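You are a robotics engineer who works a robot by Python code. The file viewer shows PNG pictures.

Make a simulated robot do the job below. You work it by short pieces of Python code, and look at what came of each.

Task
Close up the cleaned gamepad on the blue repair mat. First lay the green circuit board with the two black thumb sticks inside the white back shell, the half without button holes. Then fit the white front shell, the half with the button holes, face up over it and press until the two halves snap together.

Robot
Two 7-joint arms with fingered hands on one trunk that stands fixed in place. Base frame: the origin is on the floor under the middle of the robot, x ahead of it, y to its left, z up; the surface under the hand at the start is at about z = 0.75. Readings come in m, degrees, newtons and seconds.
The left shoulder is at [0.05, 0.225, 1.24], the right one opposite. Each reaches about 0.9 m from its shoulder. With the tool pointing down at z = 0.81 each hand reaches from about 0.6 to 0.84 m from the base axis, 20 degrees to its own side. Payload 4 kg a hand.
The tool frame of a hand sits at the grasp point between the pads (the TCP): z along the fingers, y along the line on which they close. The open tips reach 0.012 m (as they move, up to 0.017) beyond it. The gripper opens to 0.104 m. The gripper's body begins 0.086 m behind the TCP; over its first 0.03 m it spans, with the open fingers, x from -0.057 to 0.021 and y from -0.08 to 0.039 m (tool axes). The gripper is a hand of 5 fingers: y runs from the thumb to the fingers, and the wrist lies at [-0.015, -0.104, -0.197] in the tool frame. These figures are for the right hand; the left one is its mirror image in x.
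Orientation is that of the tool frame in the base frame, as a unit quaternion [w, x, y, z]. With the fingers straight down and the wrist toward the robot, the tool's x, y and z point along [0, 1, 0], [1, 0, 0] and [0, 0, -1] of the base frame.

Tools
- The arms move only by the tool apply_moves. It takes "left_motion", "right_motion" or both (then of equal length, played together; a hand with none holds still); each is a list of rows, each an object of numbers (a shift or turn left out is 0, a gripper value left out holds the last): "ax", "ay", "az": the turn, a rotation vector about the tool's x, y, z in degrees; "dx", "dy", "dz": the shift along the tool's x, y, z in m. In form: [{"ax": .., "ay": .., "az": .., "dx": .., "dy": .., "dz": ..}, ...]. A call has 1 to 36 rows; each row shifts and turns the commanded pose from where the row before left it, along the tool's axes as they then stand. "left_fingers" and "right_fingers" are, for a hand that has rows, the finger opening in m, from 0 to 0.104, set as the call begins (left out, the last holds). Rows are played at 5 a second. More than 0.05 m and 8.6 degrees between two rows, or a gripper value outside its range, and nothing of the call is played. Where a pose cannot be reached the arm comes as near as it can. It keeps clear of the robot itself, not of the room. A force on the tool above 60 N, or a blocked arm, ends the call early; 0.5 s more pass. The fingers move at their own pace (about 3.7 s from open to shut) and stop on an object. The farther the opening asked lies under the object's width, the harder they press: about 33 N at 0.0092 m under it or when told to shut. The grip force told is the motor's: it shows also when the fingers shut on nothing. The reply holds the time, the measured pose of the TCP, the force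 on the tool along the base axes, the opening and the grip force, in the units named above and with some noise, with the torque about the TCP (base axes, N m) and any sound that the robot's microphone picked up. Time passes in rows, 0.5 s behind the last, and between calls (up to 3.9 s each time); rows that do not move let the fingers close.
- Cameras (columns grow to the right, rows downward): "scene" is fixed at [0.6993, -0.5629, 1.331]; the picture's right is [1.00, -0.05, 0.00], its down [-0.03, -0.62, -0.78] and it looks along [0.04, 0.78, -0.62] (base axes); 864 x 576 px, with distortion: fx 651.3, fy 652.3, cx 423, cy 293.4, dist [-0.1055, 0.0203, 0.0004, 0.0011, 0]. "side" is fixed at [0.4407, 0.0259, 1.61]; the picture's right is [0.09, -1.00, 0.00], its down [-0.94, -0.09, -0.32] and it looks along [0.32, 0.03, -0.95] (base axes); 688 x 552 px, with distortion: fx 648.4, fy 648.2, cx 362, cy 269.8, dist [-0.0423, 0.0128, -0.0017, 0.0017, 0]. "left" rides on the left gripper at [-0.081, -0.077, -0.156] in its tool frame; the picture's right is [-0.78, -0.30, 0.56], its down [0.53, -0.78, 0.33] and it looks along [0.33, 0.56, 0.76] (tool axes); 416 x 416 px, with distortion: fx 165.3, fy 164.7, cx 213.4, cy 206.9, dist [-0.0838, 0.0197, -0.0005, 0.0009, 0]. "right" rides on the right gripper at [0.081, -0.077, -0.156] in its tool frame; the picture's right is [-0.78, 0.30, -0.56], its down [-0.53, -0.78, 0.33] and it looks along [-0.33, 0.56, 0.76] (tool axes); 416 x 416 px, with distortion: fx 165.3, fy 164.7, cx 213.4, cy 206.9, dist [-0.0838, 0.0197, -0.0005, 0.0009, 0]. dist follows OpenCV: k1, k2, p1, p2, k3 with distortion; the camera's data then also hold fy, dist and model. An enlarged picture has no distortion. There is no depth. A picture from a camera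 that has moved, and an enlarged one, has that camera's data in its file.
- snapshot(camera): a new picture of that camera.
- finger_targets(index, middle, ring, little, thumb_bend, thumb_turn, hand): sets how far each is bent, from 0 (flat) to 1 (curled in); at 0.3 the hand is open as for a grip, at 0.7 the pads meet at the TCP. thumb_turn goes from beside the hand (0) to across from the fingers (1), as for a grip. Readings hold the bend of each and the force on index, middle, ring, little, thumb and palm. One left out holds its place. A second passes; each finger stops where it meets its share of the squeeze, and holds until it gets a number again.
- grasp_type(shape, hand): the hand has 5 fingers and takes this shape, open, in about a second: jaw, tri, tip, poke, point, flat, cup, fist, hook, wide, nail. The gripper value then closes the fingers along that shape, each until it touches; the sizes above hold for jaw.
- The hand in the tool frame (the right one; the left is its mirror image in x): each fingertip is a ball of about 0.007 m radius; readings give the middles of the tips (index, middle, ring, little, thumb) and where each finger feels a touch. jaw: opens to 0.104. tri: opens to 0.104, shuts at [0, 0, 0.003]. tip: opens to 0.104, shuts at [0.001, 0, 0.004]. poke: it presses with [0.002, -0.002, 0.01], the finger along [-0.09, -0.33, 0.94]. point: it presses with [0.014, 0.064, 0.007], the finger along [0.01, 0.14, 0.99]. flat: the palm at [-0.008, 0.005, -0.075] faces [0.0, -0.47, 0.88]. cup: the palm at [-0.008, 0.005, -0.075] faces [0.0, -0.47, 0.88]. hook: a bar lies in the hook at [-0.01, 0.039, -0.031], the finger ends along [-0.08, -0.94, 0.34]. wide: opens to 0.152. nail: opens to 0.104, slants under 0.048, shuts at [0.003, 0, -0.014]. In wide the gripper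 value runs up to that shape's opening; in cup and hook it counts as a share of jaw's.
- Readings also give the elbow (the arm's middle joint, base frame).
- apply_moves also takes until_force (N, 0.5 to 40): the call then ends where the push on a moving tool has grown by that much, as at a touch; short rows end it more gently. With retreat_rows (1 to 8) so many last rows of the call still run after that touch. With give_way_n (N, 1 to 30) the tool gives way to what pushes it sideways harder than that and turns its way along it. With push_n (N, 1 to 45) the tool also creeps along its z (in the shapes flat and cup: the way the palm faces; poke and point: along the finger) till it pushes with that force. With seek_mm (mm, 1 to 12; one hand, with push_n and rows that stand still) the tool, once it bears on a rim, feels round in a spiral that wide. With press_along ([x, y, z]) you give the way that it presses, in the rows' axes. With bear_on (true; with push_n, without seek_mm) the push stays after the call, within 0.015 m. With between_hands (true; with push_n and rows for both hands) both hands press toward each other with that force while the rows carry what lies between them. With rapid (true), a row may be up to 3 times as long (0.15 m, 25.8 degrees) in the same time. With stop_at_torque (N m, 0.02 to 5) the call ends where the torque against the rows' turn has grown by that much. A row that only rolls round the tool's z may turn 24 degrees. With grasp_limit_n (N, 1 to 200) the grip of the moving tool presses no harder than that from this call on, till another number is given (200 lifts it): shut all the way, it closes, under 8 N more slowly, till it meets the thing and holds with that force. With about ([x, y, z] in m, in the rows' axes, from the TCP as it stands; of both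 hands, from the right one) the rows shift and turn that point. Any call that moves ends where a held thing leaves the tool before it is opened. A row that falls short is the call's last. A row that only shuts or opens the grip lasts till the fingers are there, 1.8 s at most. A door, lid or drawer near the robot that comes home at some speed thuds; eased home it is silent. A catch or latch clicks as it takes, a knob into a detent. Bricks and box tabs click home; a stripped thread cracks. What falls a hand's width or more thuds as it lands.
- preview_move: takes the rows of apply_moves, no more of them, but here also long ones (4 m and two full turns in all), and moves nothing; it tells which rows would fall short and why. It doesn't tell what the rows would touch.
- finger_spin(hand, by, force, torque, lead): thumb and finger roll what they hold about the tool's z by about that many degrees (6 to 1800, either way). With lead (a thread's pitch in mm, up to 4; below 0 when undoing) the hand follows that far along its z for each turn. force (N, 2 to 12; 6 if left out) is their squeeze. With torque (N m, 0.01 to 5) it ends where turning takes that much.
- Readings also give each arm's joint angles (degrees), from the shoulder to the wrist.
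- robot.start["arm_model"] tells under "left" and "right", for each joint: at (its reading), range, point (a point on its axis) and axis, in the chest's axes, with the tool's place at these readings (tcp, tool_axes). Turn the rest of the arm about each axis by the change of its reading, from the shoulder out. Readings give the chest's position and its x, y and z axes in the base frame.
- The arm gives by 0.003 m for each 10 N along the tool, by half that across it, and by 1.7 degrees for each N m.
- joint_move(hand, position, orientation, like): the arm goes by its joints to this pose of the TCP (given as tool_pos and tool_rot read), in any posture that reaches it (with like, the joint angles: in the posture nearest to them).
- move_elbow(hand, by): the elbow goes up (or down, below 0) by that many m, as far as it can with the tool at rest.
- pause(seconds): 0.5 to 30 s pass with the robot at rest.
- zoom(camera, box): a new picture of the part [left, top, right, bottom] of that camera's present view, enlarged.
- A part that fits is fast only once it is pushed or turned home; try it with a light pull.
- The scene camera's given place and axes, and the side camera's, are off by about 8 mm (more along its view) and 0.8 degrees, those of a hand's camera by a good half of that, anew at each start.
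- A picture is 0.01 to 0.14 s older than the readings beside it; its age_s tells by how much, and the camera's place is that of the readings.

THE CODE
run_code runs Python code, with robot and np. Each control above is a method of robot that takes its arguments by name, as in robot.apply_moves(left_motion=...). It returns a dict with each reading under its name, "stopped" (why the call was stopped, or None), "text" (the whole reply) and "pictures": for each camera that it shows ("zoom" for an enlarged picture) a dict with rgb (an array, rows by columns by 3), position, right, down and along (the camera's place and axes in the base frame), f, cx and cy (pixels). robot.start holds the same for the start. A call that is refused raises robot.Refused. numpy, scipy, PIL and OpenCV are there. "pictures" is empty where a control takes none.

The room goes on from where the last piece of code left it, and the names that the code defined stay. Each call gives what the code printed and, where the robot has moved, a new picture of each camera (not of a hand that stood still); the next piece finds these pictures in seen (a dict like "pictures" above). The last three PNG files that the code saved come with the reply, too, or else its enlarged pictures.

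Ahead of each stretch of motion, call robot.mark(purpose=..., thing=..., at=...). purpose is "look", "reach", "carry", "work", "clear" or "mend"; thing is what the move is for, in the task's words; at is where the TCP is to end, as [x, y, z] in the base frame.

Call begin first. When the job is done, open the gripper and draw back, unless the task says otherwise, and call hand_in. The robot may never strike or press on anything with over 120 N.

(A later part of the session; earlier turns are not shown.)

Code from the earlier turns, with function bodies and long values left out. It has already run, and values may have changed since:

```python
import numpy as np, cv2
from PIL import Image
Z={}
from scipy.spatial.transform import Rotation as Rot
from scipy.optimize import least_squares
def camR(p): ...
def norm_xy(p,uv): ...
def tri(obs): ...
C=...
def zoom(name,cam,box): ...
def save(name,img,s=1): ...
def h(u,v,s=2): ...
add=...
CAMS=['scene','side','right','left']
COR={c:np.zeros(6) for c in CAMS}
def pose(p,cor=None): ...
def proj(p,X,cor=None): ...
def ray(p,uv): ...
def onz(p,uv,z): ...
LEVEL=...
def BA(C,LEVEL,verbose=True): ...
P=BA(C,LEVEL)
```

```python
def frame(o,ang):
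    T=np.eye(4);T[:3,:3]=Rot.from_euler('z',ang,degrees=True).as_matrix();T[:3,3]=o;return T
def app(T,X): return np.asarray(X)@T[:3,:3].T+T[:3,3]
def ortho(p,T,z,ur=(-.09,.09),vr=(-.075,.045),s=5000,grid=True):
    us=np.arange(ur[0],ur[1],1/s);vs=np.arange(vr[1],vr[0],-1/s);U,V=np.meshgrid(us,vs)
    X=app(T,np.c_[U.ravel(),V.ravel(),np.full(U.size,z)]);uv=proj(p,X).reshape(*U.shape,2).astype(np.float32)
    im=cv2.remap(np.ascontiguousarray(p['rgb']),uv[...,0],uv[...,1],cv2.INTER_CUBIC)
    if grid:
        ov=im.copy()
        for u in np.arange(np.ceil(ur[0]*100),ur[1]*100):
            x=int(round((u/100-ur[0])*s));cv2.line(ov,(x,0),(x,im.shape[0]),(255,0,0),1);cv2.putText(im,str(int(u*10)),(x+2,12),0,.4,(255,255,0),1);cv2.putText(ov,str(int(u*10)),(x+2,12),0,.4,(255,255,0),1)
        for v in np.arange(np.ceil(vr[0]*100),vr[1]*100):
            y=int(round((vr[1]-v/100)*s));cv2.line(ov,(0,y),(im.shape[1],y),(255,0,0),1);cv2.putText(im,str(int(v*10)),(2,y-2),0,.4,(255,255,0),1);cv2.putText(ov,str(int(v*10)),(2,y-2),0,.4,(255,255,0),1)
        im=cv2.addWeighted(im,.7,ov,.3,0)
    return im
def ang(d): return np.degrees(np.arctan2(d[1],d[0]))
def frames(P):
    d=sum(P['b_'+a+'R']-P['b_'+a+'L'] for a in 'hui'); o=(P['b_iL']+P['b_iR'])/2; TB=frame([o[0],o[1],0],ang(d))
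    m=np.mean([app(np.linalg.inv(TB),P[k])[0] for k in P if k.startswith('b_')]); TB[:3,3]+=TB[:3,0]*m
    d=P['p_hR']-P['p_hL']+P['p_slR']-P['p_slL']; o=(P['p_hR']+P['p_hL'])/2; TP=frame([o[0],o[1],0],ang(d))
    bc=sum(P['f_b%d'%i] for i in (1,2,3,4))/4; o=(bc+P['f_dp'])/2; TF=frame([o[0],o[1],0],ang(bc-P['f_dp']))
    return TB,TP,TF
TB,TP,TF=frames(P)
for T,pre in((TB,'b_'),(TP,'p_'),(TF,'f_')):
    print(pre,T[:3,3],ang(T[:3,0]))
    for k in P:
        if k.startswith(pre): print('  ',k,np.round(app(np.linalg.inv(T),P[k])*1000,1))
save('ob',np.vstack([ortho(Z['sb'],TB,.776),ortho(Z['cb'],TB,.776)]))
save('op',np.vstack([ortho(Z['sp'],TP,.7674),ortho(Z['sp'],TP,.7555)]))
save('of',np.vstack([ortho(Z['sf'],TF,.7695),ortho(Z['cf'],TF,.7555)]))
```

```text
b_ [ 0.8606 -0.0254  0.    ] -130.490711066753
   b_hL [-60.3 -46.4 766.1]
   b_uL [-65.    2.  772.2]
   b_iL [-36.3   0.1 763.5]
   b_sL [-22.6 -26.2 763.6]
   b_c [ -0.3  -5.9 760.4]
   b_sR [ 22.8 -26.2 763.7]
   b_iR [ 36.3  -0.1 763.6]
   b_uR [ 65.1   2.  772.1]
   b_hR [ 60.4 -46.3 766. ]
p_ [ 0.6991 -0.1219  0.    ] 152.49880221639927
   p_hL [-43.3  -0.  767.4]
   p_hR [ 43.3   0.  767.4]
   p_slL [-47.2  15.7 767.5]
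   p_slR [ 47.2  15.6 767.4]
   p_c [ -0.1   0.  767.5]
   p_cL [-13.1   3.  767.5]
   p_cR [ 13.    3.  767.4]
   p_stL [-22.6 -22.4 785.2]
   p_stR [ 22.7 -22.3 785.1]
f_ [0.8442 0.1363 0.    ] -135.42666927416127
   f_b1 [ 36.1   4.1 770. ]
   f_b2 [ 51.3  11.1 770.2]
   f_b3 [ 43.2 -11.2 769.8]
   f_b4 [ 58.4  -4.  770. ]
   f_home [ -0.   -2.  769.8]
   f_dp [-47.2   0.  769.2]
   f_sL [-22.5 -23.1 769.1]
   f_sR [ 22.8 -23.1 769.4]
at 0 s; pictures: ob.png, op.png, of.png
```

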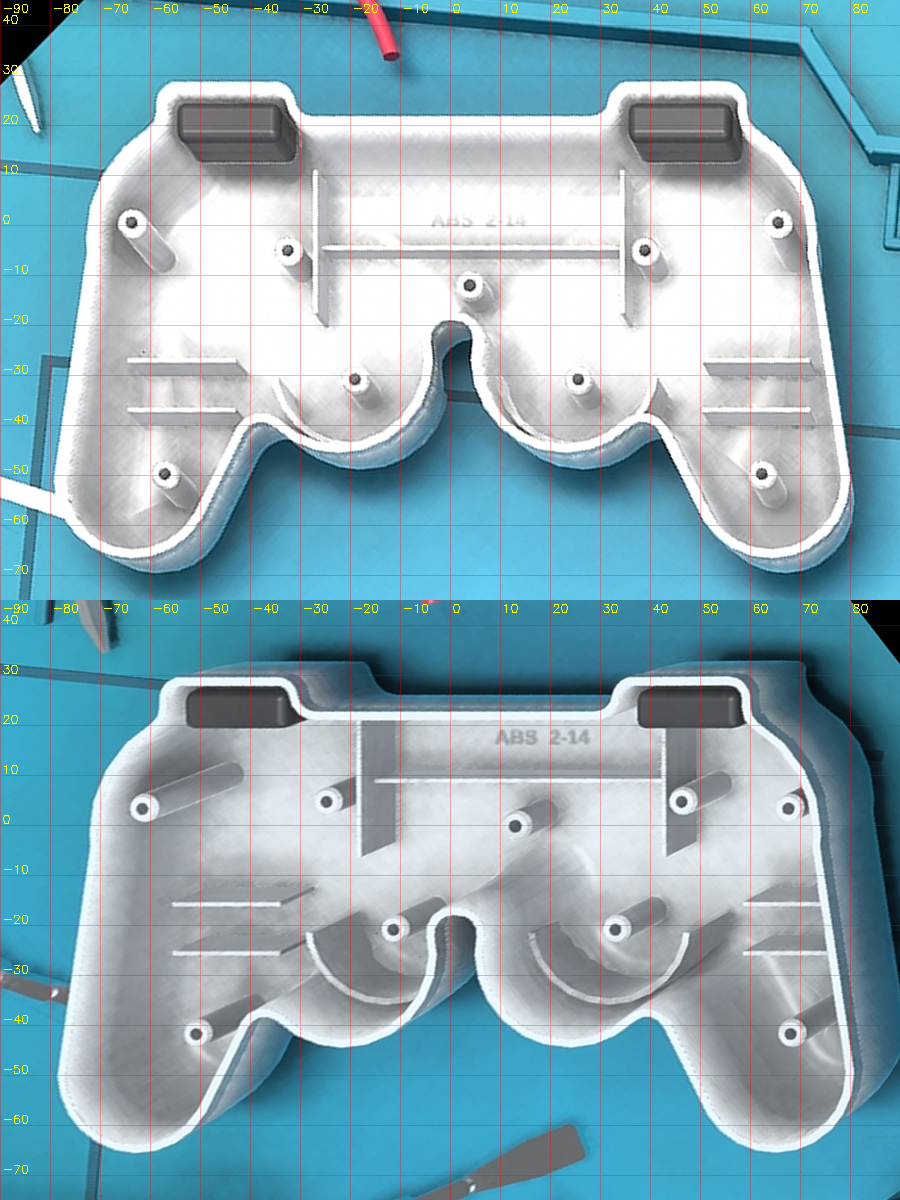

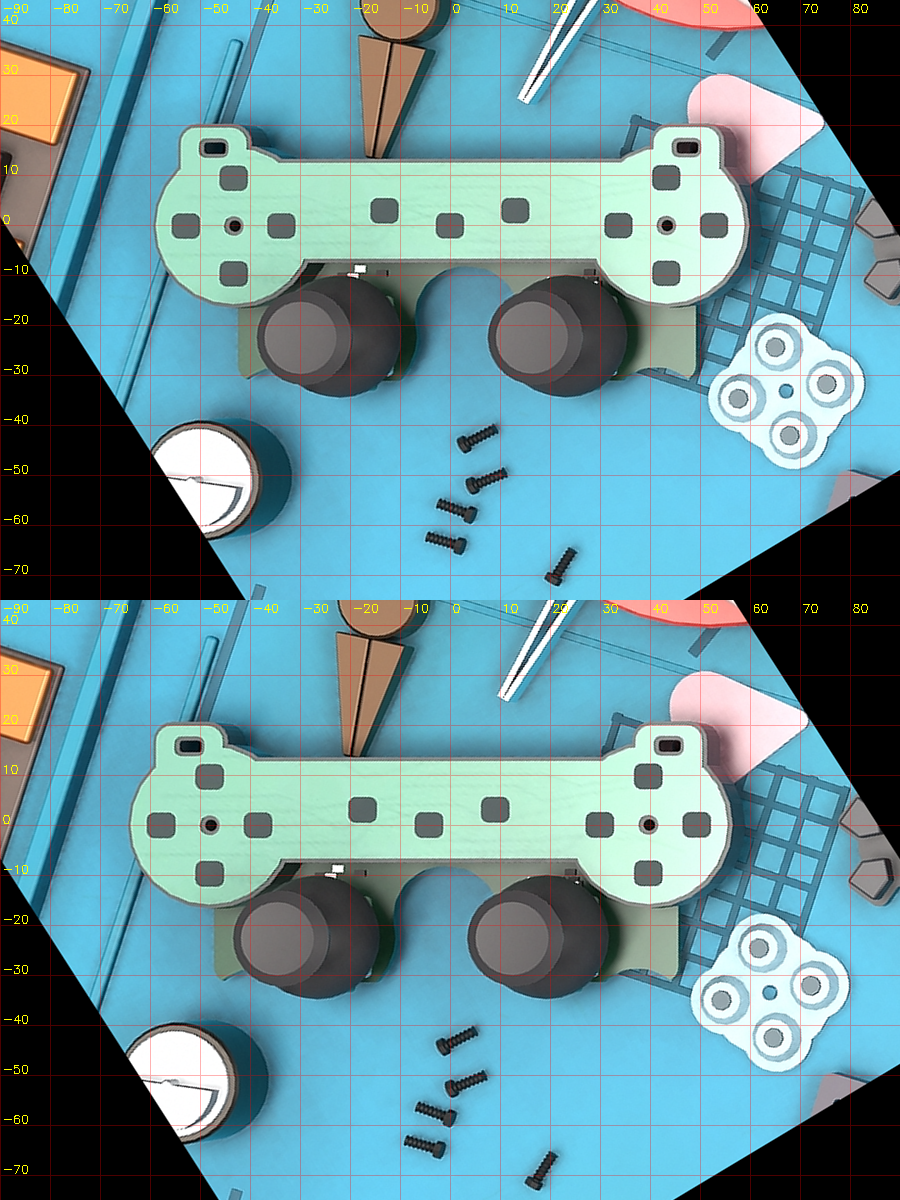

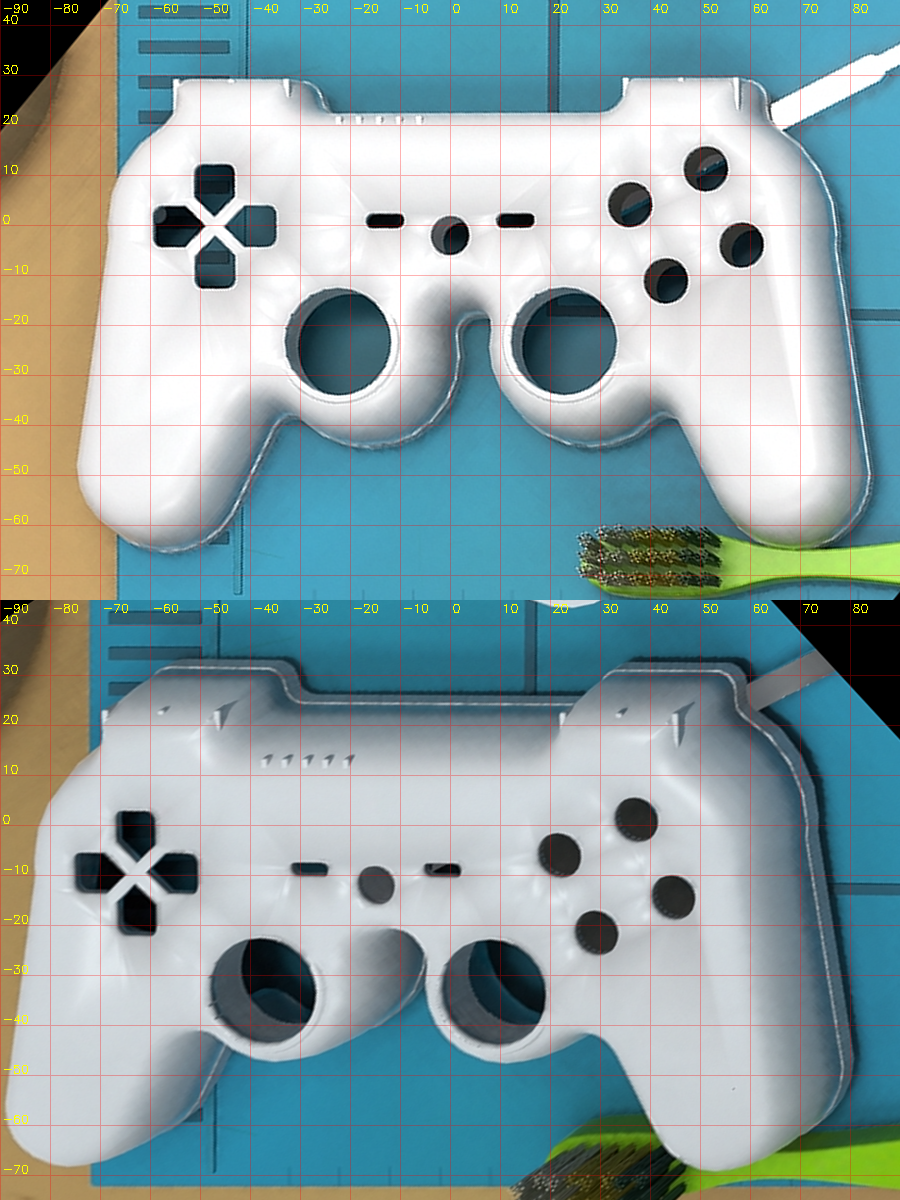

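```python
S=robot.start
def q2R(q): return Rot.from_quat([q[1],q[2],q[3],q[0]]).as_matrix()
def R2q(R): q=Rot.from_matrix(R).as_quat(); return [q[3],q[0],q[1],q[2]]
def toolT(r,hand):
    T=np.eye(4);T[:3,:3]=q2R(r[hand+'_tool_rot']);T[:3,3]=r[hand+'_tool_pos'];return T
R0=np.array([[0,1,0],[1,0,0],[0,0,-1.]]).T
def mk(pos,yaw,pitch=0,roll=0):
    # yaw: heading of tool y ; pitch>0: fingers lean toward heading ; roll about heading
    T=np.eye(4);T[:3,:3]=Rot.from_euler('ZYX',[yaw,-pitch,roll],degrees=True).as_matrix()@R0;T[:3,3]=pos;return T
def row(A,B):
    d=A[:3,:3].T@(B[:3,3]-A[:3,3]);a=np.degrees(Rot.from_matrix(A[:3,:3].T@B[:3,:3]).as_rotvec())
    return dict(dx=float(d[0]),dy=float(d[1]),dz=float(d[2]),ax=float(a[0]),ay=float(a[1]),az=float(a[2]))
TR=toolT(S,'right');TL=toolT(S,'left')
for T in [mk([.709,-.102,.782],-27.5),mk([.84,-.008,.793],49.5),mk([.84,-.008,.793],15,30),mk([.80,-.008,.793],15,30)]:
    r=robot.preview_move(right_motion=[row(TR,T)]);print(r['text'],'\n')
print(r.keys())
for T in [mk([.84,.14,.765],-45),mk([.84,.14,.765],-5,30)]:
    r=robot.preview_move(left_motion=[row(TL,T)]);print(r['text'],'\n')
```

```text
every row is in reach
right fingertips at the last pose, as now bent (base frame): [[0.764, -0.123, 0.778], [0.757, -0.138, 0.777], [0.749, -0.153, 0.781], [0.74, -0.166, 0.8], [0.657, -0.074, 0.779]] 

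right hand would fall short: row 1 (row 1: the arm is stretched; short by 0.103 m and 15.0 degrees; no clear posture reaches the last pose from here)
right fingertips at the last pose, as now bent (base frame): [[0.873, 0.041, 0.789], [0.887, 0.031, 0.788], [0.9, 0.02, 0.792], [0.91, 0.008, 0.811], [0.802, -0.052, 0.79]] 

right hand would fall short: row 1 (row 1: the arm is stretched; short by 0.035 m and 4.0 degrees; no clear posture reaches the last pose from here)
right fingertips at the last pose, as now bent (base frame): [[0.889, 0.012, 0.818], [0.894, -0.004, 0.818], [0.897, -0.021, 0.822], [0.89, -0.038, 0.837], [0.792, -0.02, 0.761]] 

every row is in reach
right fingertips at the last pose, as now bent (base frame): [[0.849, 0.012, 0.818], [0.854, -0.004, 0.818], [0.857, -0.021, 0.822], [0.85, -0.038, 0.837], [0.752, -0.02, 0.761]] 

dict_keys(['stopped', 'text', 'every row is in reach', 'right fingertips at the last pose, as now bent (base frame)', 'pictures'])
left hand would fall short: row 1 (row 1: the arm is stretched; short by 0.093 m and 12.0 degrees; no clear posture reaches the last pose from here)
left fingertips at the last pose, as now bent (base frame): [[0.877, 0.095, 0.762], [0.89, 0.106, 0.761], [0.903, 0.117, 0.765], [0.911, 0.13, 0.784], [0.799, 0.182, 0.763]] 

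left hand would fall short: row 1 (row 1: the arm is stretched; short by 0.023 m and 2.0 degrees; no clear posture reaches the last pose from here)
left fingertips at the last pose, as now bent (base frame): [[0.891, 0.129, 0.791], [0.894, 0.146, 0.791], [0.895, 0.163, 0.795], [0.884, 0.179, 0.81], [0.79, 0.144, 0.734]]
at 0 s; pictures: scene, side
```

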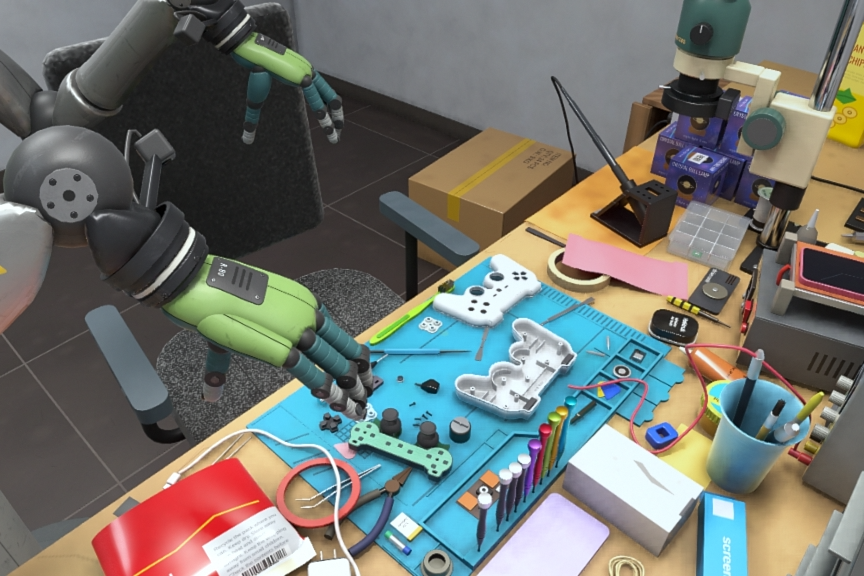

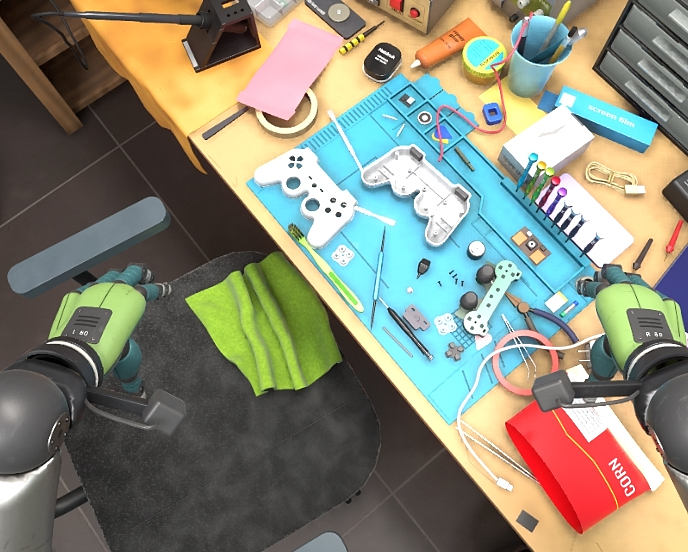

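```python
zoom('sm','side',[290,170,530,362]);zoom('sm2','side',[230,60,610,430])
TM=frame([.77,0,0],-90)
im=ortho(Z['sm2'],TM,.754,(-.26,.24),(-.22,.22),s=2200,grid=False)
im2=ortho(Z['sm'],TM,.754,(-.26,.24),(-.22,.22),s=2200,grid=False)
m=cv2.erode((im2.sum(2)>0).astype(np.uint8),np.ones((7,7)))>0; im[m]=im2[m]
MAP=im.copy()
def mp(x,y): return (int(round((-y+.26)*2200)),int(round((.99-x)*2200)))
def gridmap(im):
    for x in np.arange(.55,1,.05): cv2.line(im,mp(x,.26),mp(x,-.24),(255,0,0),1);cv2.putText(im,'%.2f'%x,mp(x+.002,.258),0,.5,(255,255,0),1)
    for y in np.arange(-.2,.26,.05): cv2.line(im,mp(.55,y),mp(.99,y),(255,0,0),1);cv2.putText(im,'%.2f'%y,mp(.555,y),0,.5,(255,255,0),1)
    return im
im=gridmap(im)
for sy,c in((-.225,(255,0,255)),(.225,(0,160,0))):
    for rr in (np.sqrt(.678**2-(1.24-.787-.197)**2)+.105,np.sqrt(.9**2-(1.24-.787)**2)):
        cv2.circle(im,mp(.05,sy),int(rr*2200),c,2)
save('map',im)
```

```text
at 0 s; pictures: map.png
```

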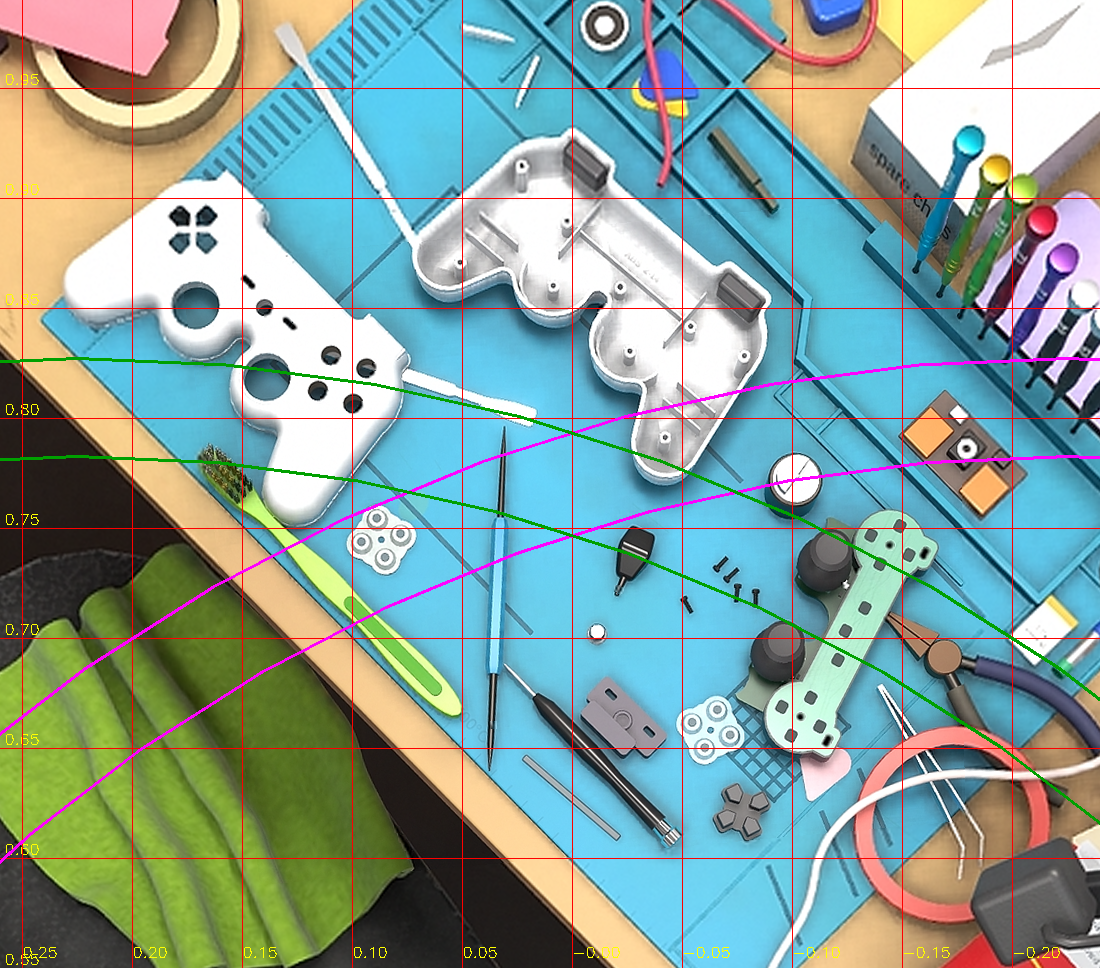

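```python
zoom('so','side',[370,200,490,296]);zoom('co','scene',[385,335,529,431]);zoom('st','side',[270,185,385,277])
SH={'right':np.array([.05,-.225,1.2406]),'left':np.array([.05,.225,1.2406])}
WR={'right':np.array([-.015,-.1045,-.1973]),'left':np.array([.015,-.1045,-.1973])}
def wd(T,hand): return np.linalg.norm(app(T,WR[hand])-SH[hand])
for x in (.785,.79,.794,.798,.802,.806,.812):
    T=mk([x,-.02,.793],15,20); r=robot.preview_move(right_motion=[row(TR,T)]); print(x,round(wd(T,'right'),4),r['text'].split('\n')[0])
save('so',Z['so']['rgb'],1.5);save('co',Z['co']['rgb'],1.2);save('st',Z['st']['rgb'],1.5)
```

```text
0.785 0.6676 every row is in reach
0.79 0.6719 every row is in reach
0.794 0.6754 every row is in reach
0.798 0.6789 every row is in reach
0.802 0.6823 right hand would fall short: row 1 (row 1: the arm is stretched; short by 0.005 m and 0.0 degrees; no clear posture reaches the last pose from here)
0.806 0.6858 right hand would fall short: row 1 (row 1: the arm is stretched; short by 0.008 m and 1.0 degrees; no clear posture reaches the last pose from here)
0.812 0.6911 right hand would fall short: row 1 (row 1: the arm is stretched; short by 0.014 m and 1.0 degrees; no clear posture reaches the last pose from here)
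at 0 s; pictures: scene, side, so.png, co.png, st.png
```

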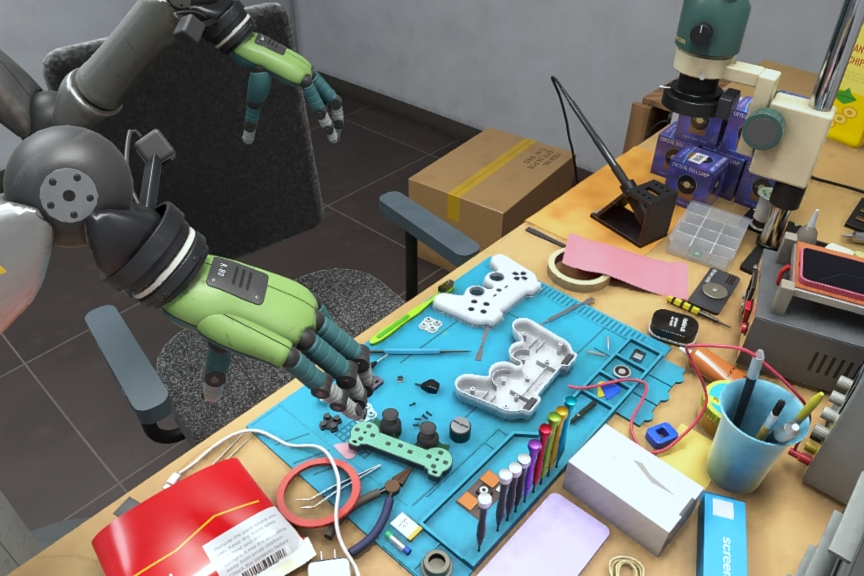

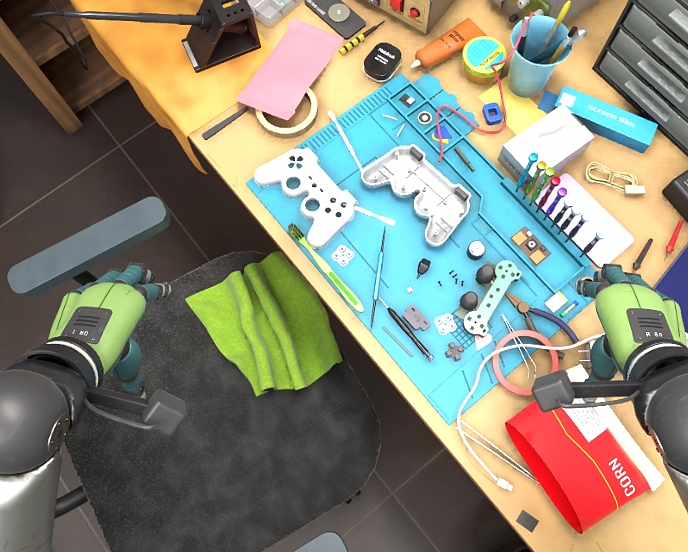

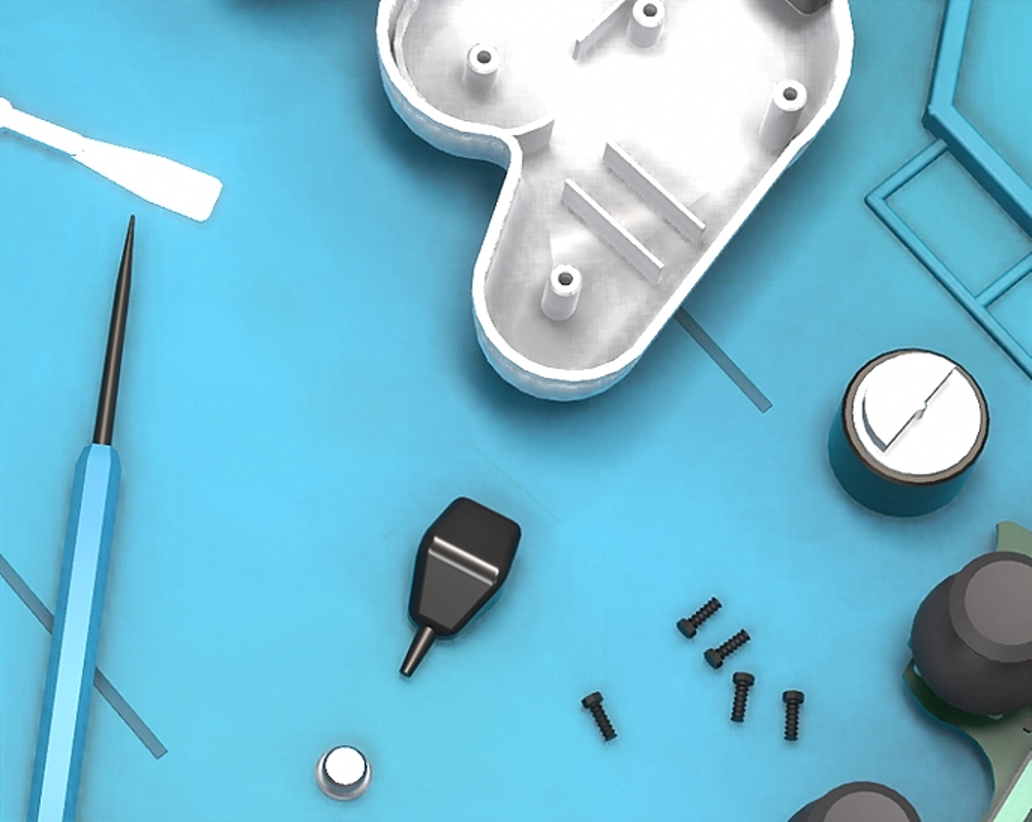

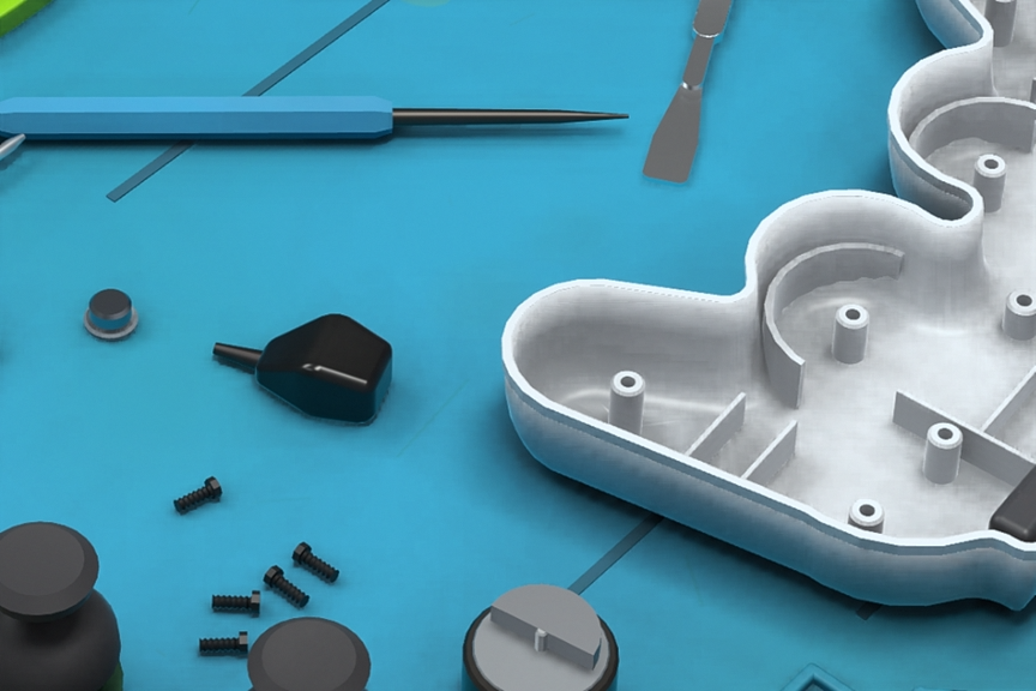

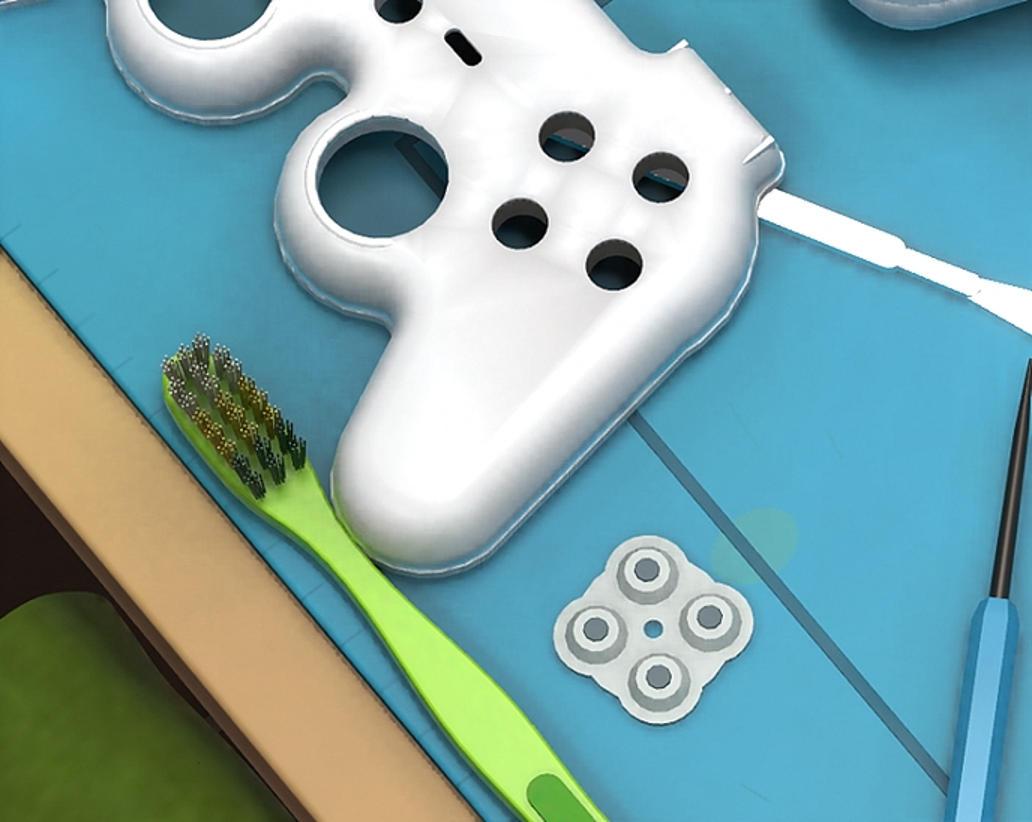

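```python
from scipy import ndimage as ndi
half=np.array([(0,22.3),(31,22.3),(32.5,27),(34.5,29.2),(57,29.2),(59,27),(60,20.5),(66,16),(70,10),(72,4),(72.3,-3),(78.5,-48),(78,-55),(74,-62),(66,-65.7),(58,-64.3),(52,-58),(42,-40.5),(39,-39),(36,-39.5),(31,-43),(22.6,-45),(14,-43),(7.5,-37),(4.3,-29),(4,-22),(2.5,-19.5),(0,-19)])/1000
OUT=np.vstack([half,(half*[-1,1])[::-1][1:-1]])
def dens(Pl,st=.002,closed=True):
    Q=np.vstack([Pl,Pl[:1]]) if closed else np.array(Pl);o=[]
    for a,b in zip(Q[:-1],Q[1:]):
        n=max(1,int(np.linalg.norm(b-a)/st));o+=[a+(b-a)*i/n for i in range(n)]
    return np.array(o)
OD=dens(OUT)
so=lambda u,v,z:onz(Z['so'],h(u,v,1.5),z)[:2]
ZM=.753
OBS={'trig':[so(457,498,ZM+.008),so(520,526,ZM+.008),so(512,570,ZM+.006),so(450,638,ZM+.004),so(405,677,ZM+.004),so(409,610,ZM+.004),so(420,540,ZM+.008)],
'awl':[so(133,215,ZM+.004),so(119,455,ZM+.004),so(76,820,ZM+.004),so(28,820,ZM+.004),so(76,455,ZM+.004)],
'btn':[so(344+28*np.cos(a),772+28*np.sin(a),ZM+.001) for a in np.arange(0,6.2,.5)],
'motor':[so(900+72*np.cos(a),448+68*np.sin(a),ZM) for a in np.arange(0,6.2,.4)],
'scr':[so(677,625,ZM+.001),so(716,597,ZM+.001),so(805,692,ZM+.001),so(795,742,ZM+.001),so(730,722,ZM+.001)],
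'scr1':[so(582,696,ZM+.001),so(600,690,ZM+.001),so(617,738,ZM+.001),so(606,742,ZM+.001)],
'ridge':[so(925,115,ZM+.002),so(945,0,ZM+.002),np.array([.853,-.101]),np.array([.95,-.012]),np.array([.95,-.2]),np.array([.73,-.19])],
'spud':[so(223,181,ZM),so(205,222,ZM),so(0,125,ZM),np.array([.816,.08]),np.array([.822,.078]),so(0,98,ZM)],
'lowr':[so(866,200,ZM),so(940,140,ZM),np.array([.74,-.18]),np.array([.723,-.177])],
'front':list(app(TF,np.c_[OUT+[0,.0031],np.zeros(len(OUT))])[:,:2]),
'pad':[P['m_pad2'][:2]+.016*np.array([np.cos(a),np.sin(a)]) for a in np.arange(0,6.2,.5)]}
def sdf(skip=()):
    m=np.ones(MAP.shape[:2],np.uint8)
    for k,v in OBS.items():
        if k not in skip: cv2.fillPoly(m,[np.array([mp(*q) for q in v])],0)
    return ndi.distance_transform_edt(m)/2200
from matplotlib.path import Path
```

```text
Traceback (most recent call last):
  File "code11", line 29, in <module>
    from matplotlib.path import Path
ModuleNotFoundError: No module named 'matplotlib'
at 0 s; pictures: none, as the robot has not moved
```

```python
g=np.array([(u,v) for u in np.arange(-.08,.08,.004) for v in np.arange(-.066,.03,.004) if cv2.pointPolygonTest((OUT*1000).astype(np.float32),(u*1000,v*1000),False)>0])
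PT=np.vstack([OD,g])
def search(D,clear=.002):
    out=[]
    xs=np.arange(.74,.88,.002);ys=np.arange(-.08,.05,.002);XX,YY=np.meshgrid(xs,ys);O=np.c_[XX.ravel(),YY.ravel()]
    for vb in range(-180,180,10):
        R=Rot.from_euler('z',vb-90,degrees=True).as_matrix()[:2,:2];Q=PT@R.T
        W=O[:,None]+Q[None];c=np.clip(((-W[...,1]+.26)*2200).round().astype(int),0,D.shape[1]-1);r=np.clip(((.99-W[...,0])*2200).round().astype(int),0,D.shape[0]-1)
        ok=D[r,c].min(1)>=clear
        if not ok.any(): continue
        Oo=O[ok]
        def dist(uv,z,hand): 
            q=Oo+R@np.array(uv);return np.linalg.norm(np.c_[q,np.full(len(q),z)]-SH[hand],axis=1)
        ns=np.minimum(dist((.0226,-.0262),.791,'right'),dist((-.0226,-.0262),.791,'right'));i=ns.argmin()
        print(vb,Oo[i],'near stick R %.3f mid %.3f | L near stick %.3f handleL %.3f centreR %.3f'%(ns[i],dist((0,-.0262),.791,'right')[i],dist((.0226,-.0262),.791,'left')[i],dist((.062,-.049),.782,'left')[i],dist((0,0),.796,'right')[i]))
search(sdf());print();search(sdf(('spud',)))
```

```text
-90 [ 0.824 -0.04 ] near stick R 0.901 mid 0.920 | L near stick 0.908 handleL 0.874 centreR 0.912
-80 [ 0.826 -0.028] near stick R 0.901 mid 0.920 | L near stick 0.904 handleL 0.869 centreR 0.916
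-70 [ 0.83  -0.024] near stick R 0.901 mid 0.921 | L near stick 0.905 handleL 0.870 centreR 0.920
-60 [ 0.834 -0.016] near stick R 0.903 mid 0.922 | L near stick 0.905 handleL 0.872 centreR 0.925
-50 [ 0.846 -0.034] near stick R 0.906 mid 0.924 | L near stick 0.920 handleL 0.890 centreR 0.932
-40 [ 0.84  -0.028] near stick R 0.901 mid 0.917 | L near stick 0.915 handleL 0.889 centreR 0.928
-30 [ 0.846 -0.026] near stick R 0.905 mid 0.919 | L near stick 0.921 handleL 0.901 centreR 0.933
-20 [ 0.86 -0.02] near stick R 0.919 mid 0.930 | L near stick 0.934 handleL 0.919 centreR 0.946
110 [ 0.822 -0.004] near stick R 0.903 mid 0.922 | L near stick 0.952 handleL 0.996 centreR 0.918
120 [ 0.818 -0.004] near stick R 0.904 mid 0.923 | L near stick 0.949 handleL 0.992 centreR 0.915
130 [0.83  0.006] near stick R 0.921 mid 0.939 | L near stick 0.957 handleL 0.998 centreR 0.927
140 [0.826 0.002] near stick R 0.922 mid 0.938 | L near stick 0.953 handleL 0.991 centreR 0.923
150 [ 0.822 -0.004] near stick R 0.923 mid 0.936 | L near stick 0.949 handleL 0.982 centreR 0.918
160 [0.832 0.004] near stick R 0.938 mid 0.949 | L near stick 0.953 handleL 0.982 centreR 0.928

-90 [ 0.824 -0.04 ] near stick R 0.901 mid 0.920 | L near stick 0.908 handleL 0.874 centreR 0.912
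-80 [ 0.826 -0.028] near stick R 0.901 mid 0.920 | L near stick 0.904 handleL 0.869 centreR 0.916
-70 [ 0.826 -0.016] near stick R 0.900 mid 0.919 | L near stick 0.899 handleL 0.865 centreR 0.918
-60 [ 0.822 -0.002] near stick R 0.896 mid 0.916 | L near stick 0.892 handleL 0.859 centreR 0.918
-50 [ 0.836 -0.006] near stick R 0.904 mid 0.922 | L near stick 0.905 handleL 0.874 centreR 0.929
-40 [ 0.84  -0.028] near stick R 0.901 mid 0.917 | L near stick 0.915 handleL 0.889 centreR 0.928
-30 [ 0.822 -0.024] near stick R 0.886 mid 0.900 | L near stick 0.901 handleL 0.881 centreR 0.913
-20 [ 0.822 -0.02 ] near stick R 0.887 mid 0.898 | L near stick 0.903 handleL 0.888 centreR 0.914
-10 [ 0.83  -0.016] near stick R 0.895 mid 0.904 | L near stick 0.912 handleL 0.903 centreR 0.922
0 [ 0.838 -0.01 ] near stick R 0.905 mid 0.910 | L near stick 0.921 handleL 0.919 centreR 0.930
10 [0.842 0.   ] near stick R 0.914 mid 0.915 | L near stick 0.927 handleL 0.931 centreR 0.936
20 [0.864 0.006] near stick R 0.934 mid 0.935 | L near stick 0.948 handleL 0.959 centreR 0.956
100 [0.822 0.   ] near stick R 0.900 mid 0.919 | L near stick 0.949 handleL 0.994 centreR 0.919
110 [0.816 0.006] near stick R 0.900 mid 0.919 | L near stick 0.944 handleL 0.988 centreR 0.915
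120 [0.812 0.012] near stick R 0.902 mid 0.921 | L near stick 0.940 handleL 0.983 centreR 0.913
130 [ 0.81  -0.002] near stick R 0.903 mid 0.920 | L near stick 0.942 handleL 0.982 centreR 0.908
140 [0.806 0.006] near stick R 0.906 mid 0.922 | L near stick 0.935 handleL 0.973 centreR 0.907
150 [0.808 0.004] near stick R 0.912 mid 0.926 | L near stick 0.936 handleL 0.969 centreR 0.908
160 [ 0.81  -0.006] near stick R 0.917 mid 0.928 | L near stick 0.937 handleL 0.965 centreR 0.907
170 [ 0.814 -0.002] near stick R 0.926 mid 0.935 | L near stick 0.936 handleL 0.958 centreR 0.912
at 0 s; pictures: none, as the robot has not moved
```

```python
for sk in (('trig',),('trig','spud'),('lowr',),('motor','lowr')):
    print(sk);search(sdf(sk),.001)
```

```text
('trig',)
-100 [ 0.798 -0.048] near stick R 0.882 mid 0.900 | L near stick 0.891 handleL 0.860 centreR 0.888
-90 [ 0.794 -0.038] near stick R 0.876 mid 0.895 | L near stick 0.882 handleL 0.849 centreR 0.887
-80 [ 0.792 -0.034] near stick R 0.871 mid 0.890 | L near stick 0.877 handleL 0.844 centreR 0.886
-70 [ 0.802 -0.038] near stick R 0.874 mid 0.894 | L near stick 0.885 handleL 0.852 centreR 0.893
-60 [ 0.81  -0.034] near stick R 0.879 mid 0.898 | L near stick 0.890 handleL 0.858 centreR 0.901
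-50 [ 0.818 -0.034] near stick R 0.883 mid 0.901 | L near stick 0.897 handleL 0.868 centreR 0.908
-40 [ 0.83  -0.028] near stick R 0.892 mid 0.908 | L near stick 0.907 handleL 0.881 centreR 0.919
-30 [ 0.846 -0.028] near stick R 0.905 mid 0.919 | L near stick 0.922 handleL 0.901 centreR 0.933
-20 [ 0.858 -0.024] near stick R 0.916 mid 0.927 | L near stick 0.934 handleL 0.918 centreR 0.944
100 [ 0.808 -0.012] near stick R 0.885 mid 0.905 | L near stick 0.941 handleL 0.985 centreR 0.904
110 [ 0.82  -0.004] near stick R 0.901 mid 0.921 | L near stick 0.950 handleL 0.994 centreR 0.916
120 [ 0.816 -0.004] near stick R 0.902 mid 0.921 | L near stick 0.948 handleL 0.990 centreR 0.913
130 [0.826 0.004] near stick R 0.917 mid 0.935 | L near stick 0.954 handleL 0.995 centreR 0.923
140 [0.824 0.002] near stick R 0.920 mid 0.936 | L near stick 0.952 handleL 0.989 centreR 0.921
150 [ 0.822 -0.004] near stick R 0.923 mid 0.936 | L near stick 0.949 handleL 0.982 centreR 0.918
160 [0.83 0.  ] near stick R 0.935 mid 0.947 | L near stick 0.953 handleL 0.981 centreR 0.926
170 [0.866 0.04 ] near stick R 0.980 mid 0.989 | L near stick 0.972 handleL 0.997 centreR 0.966
('trig', 'spud')
-100 [ 0.798 -0.048] near stick R 0.882 mid 0.900 | L near stick 0.891 handleL 0.860 centreR 0.888
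-90 [ 0.794 -0.038] near stick R 0.876 mid 0.895 | L near stick 0.882 handleL 0.849 centreR 0.887
-80 [ 0.788 -0.026] near stick R 0.870 mid 0.889 | L near stick 0.872 handleL 0.838 centreR 0.884
-70 [ 0.794 -0.02 ] near stick R 0.872 mid 0.892 | L near stick 0.874 handleL 0.840 centreR 0.891
-60 [ 0.802 -0.032] near stick R 0.873 mid 0.891 | L near stick 0.883 handleL 0.851 centreR 0.895
-50 [ 0.798 -0.024] near stick R 0.869 mid 0.886 | L near stick 0.878 handleL 0.849 centreR 0.893
-40 [ 0.81  -0.022] near stick R 0.877 mid 0.893 | L near stick 0.889 handleL 0.863 centreR 0.904
-30 [ 0.814 -0.02 ] near stick R 0.880 mid 0.894 | L near stick 0.893 handleL 0.873 centreR 0.907
-20 [ 0.82  -0.018] near stick R 0.886 mid 0.897 | L near stick 0.901 handleL 0.886 centreR 0.913
-10 [ 0.828 -0.016] near stick R 0.894 mid 0.902 | L near stick 0.910 handleL 0.902 centreR 0.920
0 [ 0.836 -0.01 ] near stick R 0.904 mid 0.909 | L near stick 0.920 handleL 0.917 centreR 0.928
10 [ 0.842 -0.002] near stick R 0.913 mid 0.915 | L near stick 0.927 handleL 0.931 centreR 0.935
20 [0.858 0.006] near stick R 0.929 mid 0.930 | L near stick 0.943 handleL 0.954 centreR 0.951
90 [ 0.808 -0.002] near stick R 0.884 mid 0.903 | L near stick 0.936 handleL 0.979 centreR 0.907
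100 [0.802 0.004] near stick R 0.884 mid 0.903 | L near stick 0.931 handleL 0.976 centreR 0.903
110 [0.796 0.002] near stick R 0.882 mid 0.902 | L near stick 0.929 handleL 0.973 centreR 0.898
120 [0.798 0.006] near stick R 0.889 mid 0.908 | L near stick 0.930 handleL 0.973 centreR 0.900
130 [0.8   0.002] near stick R 0.895 mid 0.913 | L near stick 0.932 handleL 0.973 centreR 0.901
140 [ 0.796 -0.004] near stick R 0.895 mid 0.911 | L near stick 0.929 handleL 0.966 centreR 0.896
150 [0.806 0.004] near stick R 0.911 mid 0.925 | L near stick 0.934 handleL 0.967 centreR 0.906
160 [ 0.808 -0.006] near stick R 0.916 mid 0.927 | L near stick 0.935 handleL 0.963 centreR 0.906
170 [ 0.814 -0.002] near stick R 0.926 mid 0.935 | L near stick 0.936 handleL 0.958 centreR 0.912
('lowr',)
-90 [ 0.824 -0.044] near stick R 0.900 mid 0.919 | L near stick 0.909 handleL 0.875 centreR 0.911
-80 [ 0.824 -0.026] near stick R 0.900 mid 0.919 | L near stick 0.902 handleL 0.867 centreR 0.915
-70 [ 0.828 -0.022] near stick R 0.900 mid 0.919 | L near stick 0.902 handleL 0.868 centreR 0.919
-60 [ 0.84  -0.056] near stick R 0.899 mid 0.918 | L near stick 0.921 handleL 0.889 centreR 0.922
-50 [ 0.836 -0.048] near stick R 0.895 mid 0.912 | L near stick 0.916 handleL 0.887 centreR 0.920
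-40 [ 0.828 -0.038] near stick R 0.889 mid 0.905 | L near stick 0.908 handleL 0.883 centreR 0.915
-30 [ 0.842 -0.036] near stick R 0.900 mid 0.914 | L near stick 0.921 handleL 0.900 centreR 0.928
-20 [ 0.858 -0.024] near stick R 0.916 mid 0.927 | L near stick 0.934 handleL 0.918 centreR 0.944
110 [ 0.82  -0.004] near stick R 0.901 mid 0.921 | L near stick 0.950 handleL 0.994 centreR 0.916
120 [ 0.816 -0.004] near stick R 0.902 mid 0.921 | L near stick 0.948 handleL 0.990 centreR 0.913
130 [ 0.812 -0.014] near stick R 0.902 mid 0.919 | L near stick 0.946 handleL 0.987 centreR 0.907
140 [ 0.81  -0.014] near stick R 0.905 mid 0.921 | L near stick 0.944 handleL 0.980 centreR 0.905
150 [ 0.822 -0.004] near stick R 0.923 mid 0.936 | L near stick 0.949 handleL 0.982 centreR 0.918
160 [0.83 0.  ] near stick R 0.935 mid 0.947 | L near stick 0.953 handleL 0.981 centreR 0.926
170 [0.866 0.04 ] near stick R 0.980 mid 0.989 | L near stick 0.972 handleL 0.997 centreR 0.966
('motor', 'lowr')
-90 [ 0.824 -0.044] near stick R 0.900 mid 0.919 | L near stick 0.909 handleL 0.875 centreR 0.911
-80 [ 0.824 -0.026] near stick R 0.900 mid 0.919 | L near stick 0.902 handleL 0.867 centreR 0.915
-70 [ 0.828 -0.022] near stick R 0.900 mid 0.919 | L near stick 0.902 handleL 0.868 centreR 0.919
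-60 [ 0.826 -0.066] near stick R 0.885 mid 0.904 | L near stick 0.913 handleL 0.881 centreR 0.908
-50 [ 0.824 -0.05 ] near stick R 0.884 mid 0.902 | L near stick 0.907 handleL 0.878 centreR 0.910
-40 [ 0.828 -0.042] near stick R 0.888 mid 0.904 | L near stick 0.909 handleL 0.884 centreR 0.915
-30 [ 0.788 -0.072] near stick R 0.848 mid 0.861 | L near stick 0.889 handleL 0.871 centreR 0.875
-20 [ 0.858 -0.024] near stick R 0.916 mid 0.927 | L near stick 0.934 handleL 0.918 centreR 0.944
110 [ 0.818 -0.014] near stick R 0.897 mid 0.917 | L near stick 0.951 handleL 0.995 centreR 0.912
120 [ 0.804 -0.038] near stick R 0.886 mid 0.904 | L near stick 0.947 handleL 0.989 centreR 0.895
130 [ 0.798 -0.036] near stick R 0.886 mid 0.903 | L near stick 0.941 handleL 0.980 centreR 0.890
140 [ 0.81  -0.014] near stick R 0.905 mid 0.921 | L near stick 0.944 handleL 0.980 centreR 0.905
150 [ 0.822 -0.004] near stick R 0.923 mid 0.936 | L near stick 0.949 handleL 0.982 centreR 0.918
160 [0.83 0.  ] near stick R 0.935 mid 0.947 | L near stick 0.953 handleL 0.981 centreR 0.926
170 [0.866 0.04 ] near stick R 0.980 mid 0.989 | L near stick 0.972 handleL 0.997 centreR 0.966
at 0 s; pictures: none, as the robot has not moved
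```

```python
zoom('ch','scene',[170,240,410,430]);zoom('chl','scene',[215,20,365,160]);zoom('sh','side',[560,250,688,400])
save('a',Z['ch']['rgb'],1.3);save('b',Z['chl']['rgb']);save('c',Z['sh']['rgb'],1.3)
```

```text
at 0 s; pictures: a.png, b.png, c.png
```

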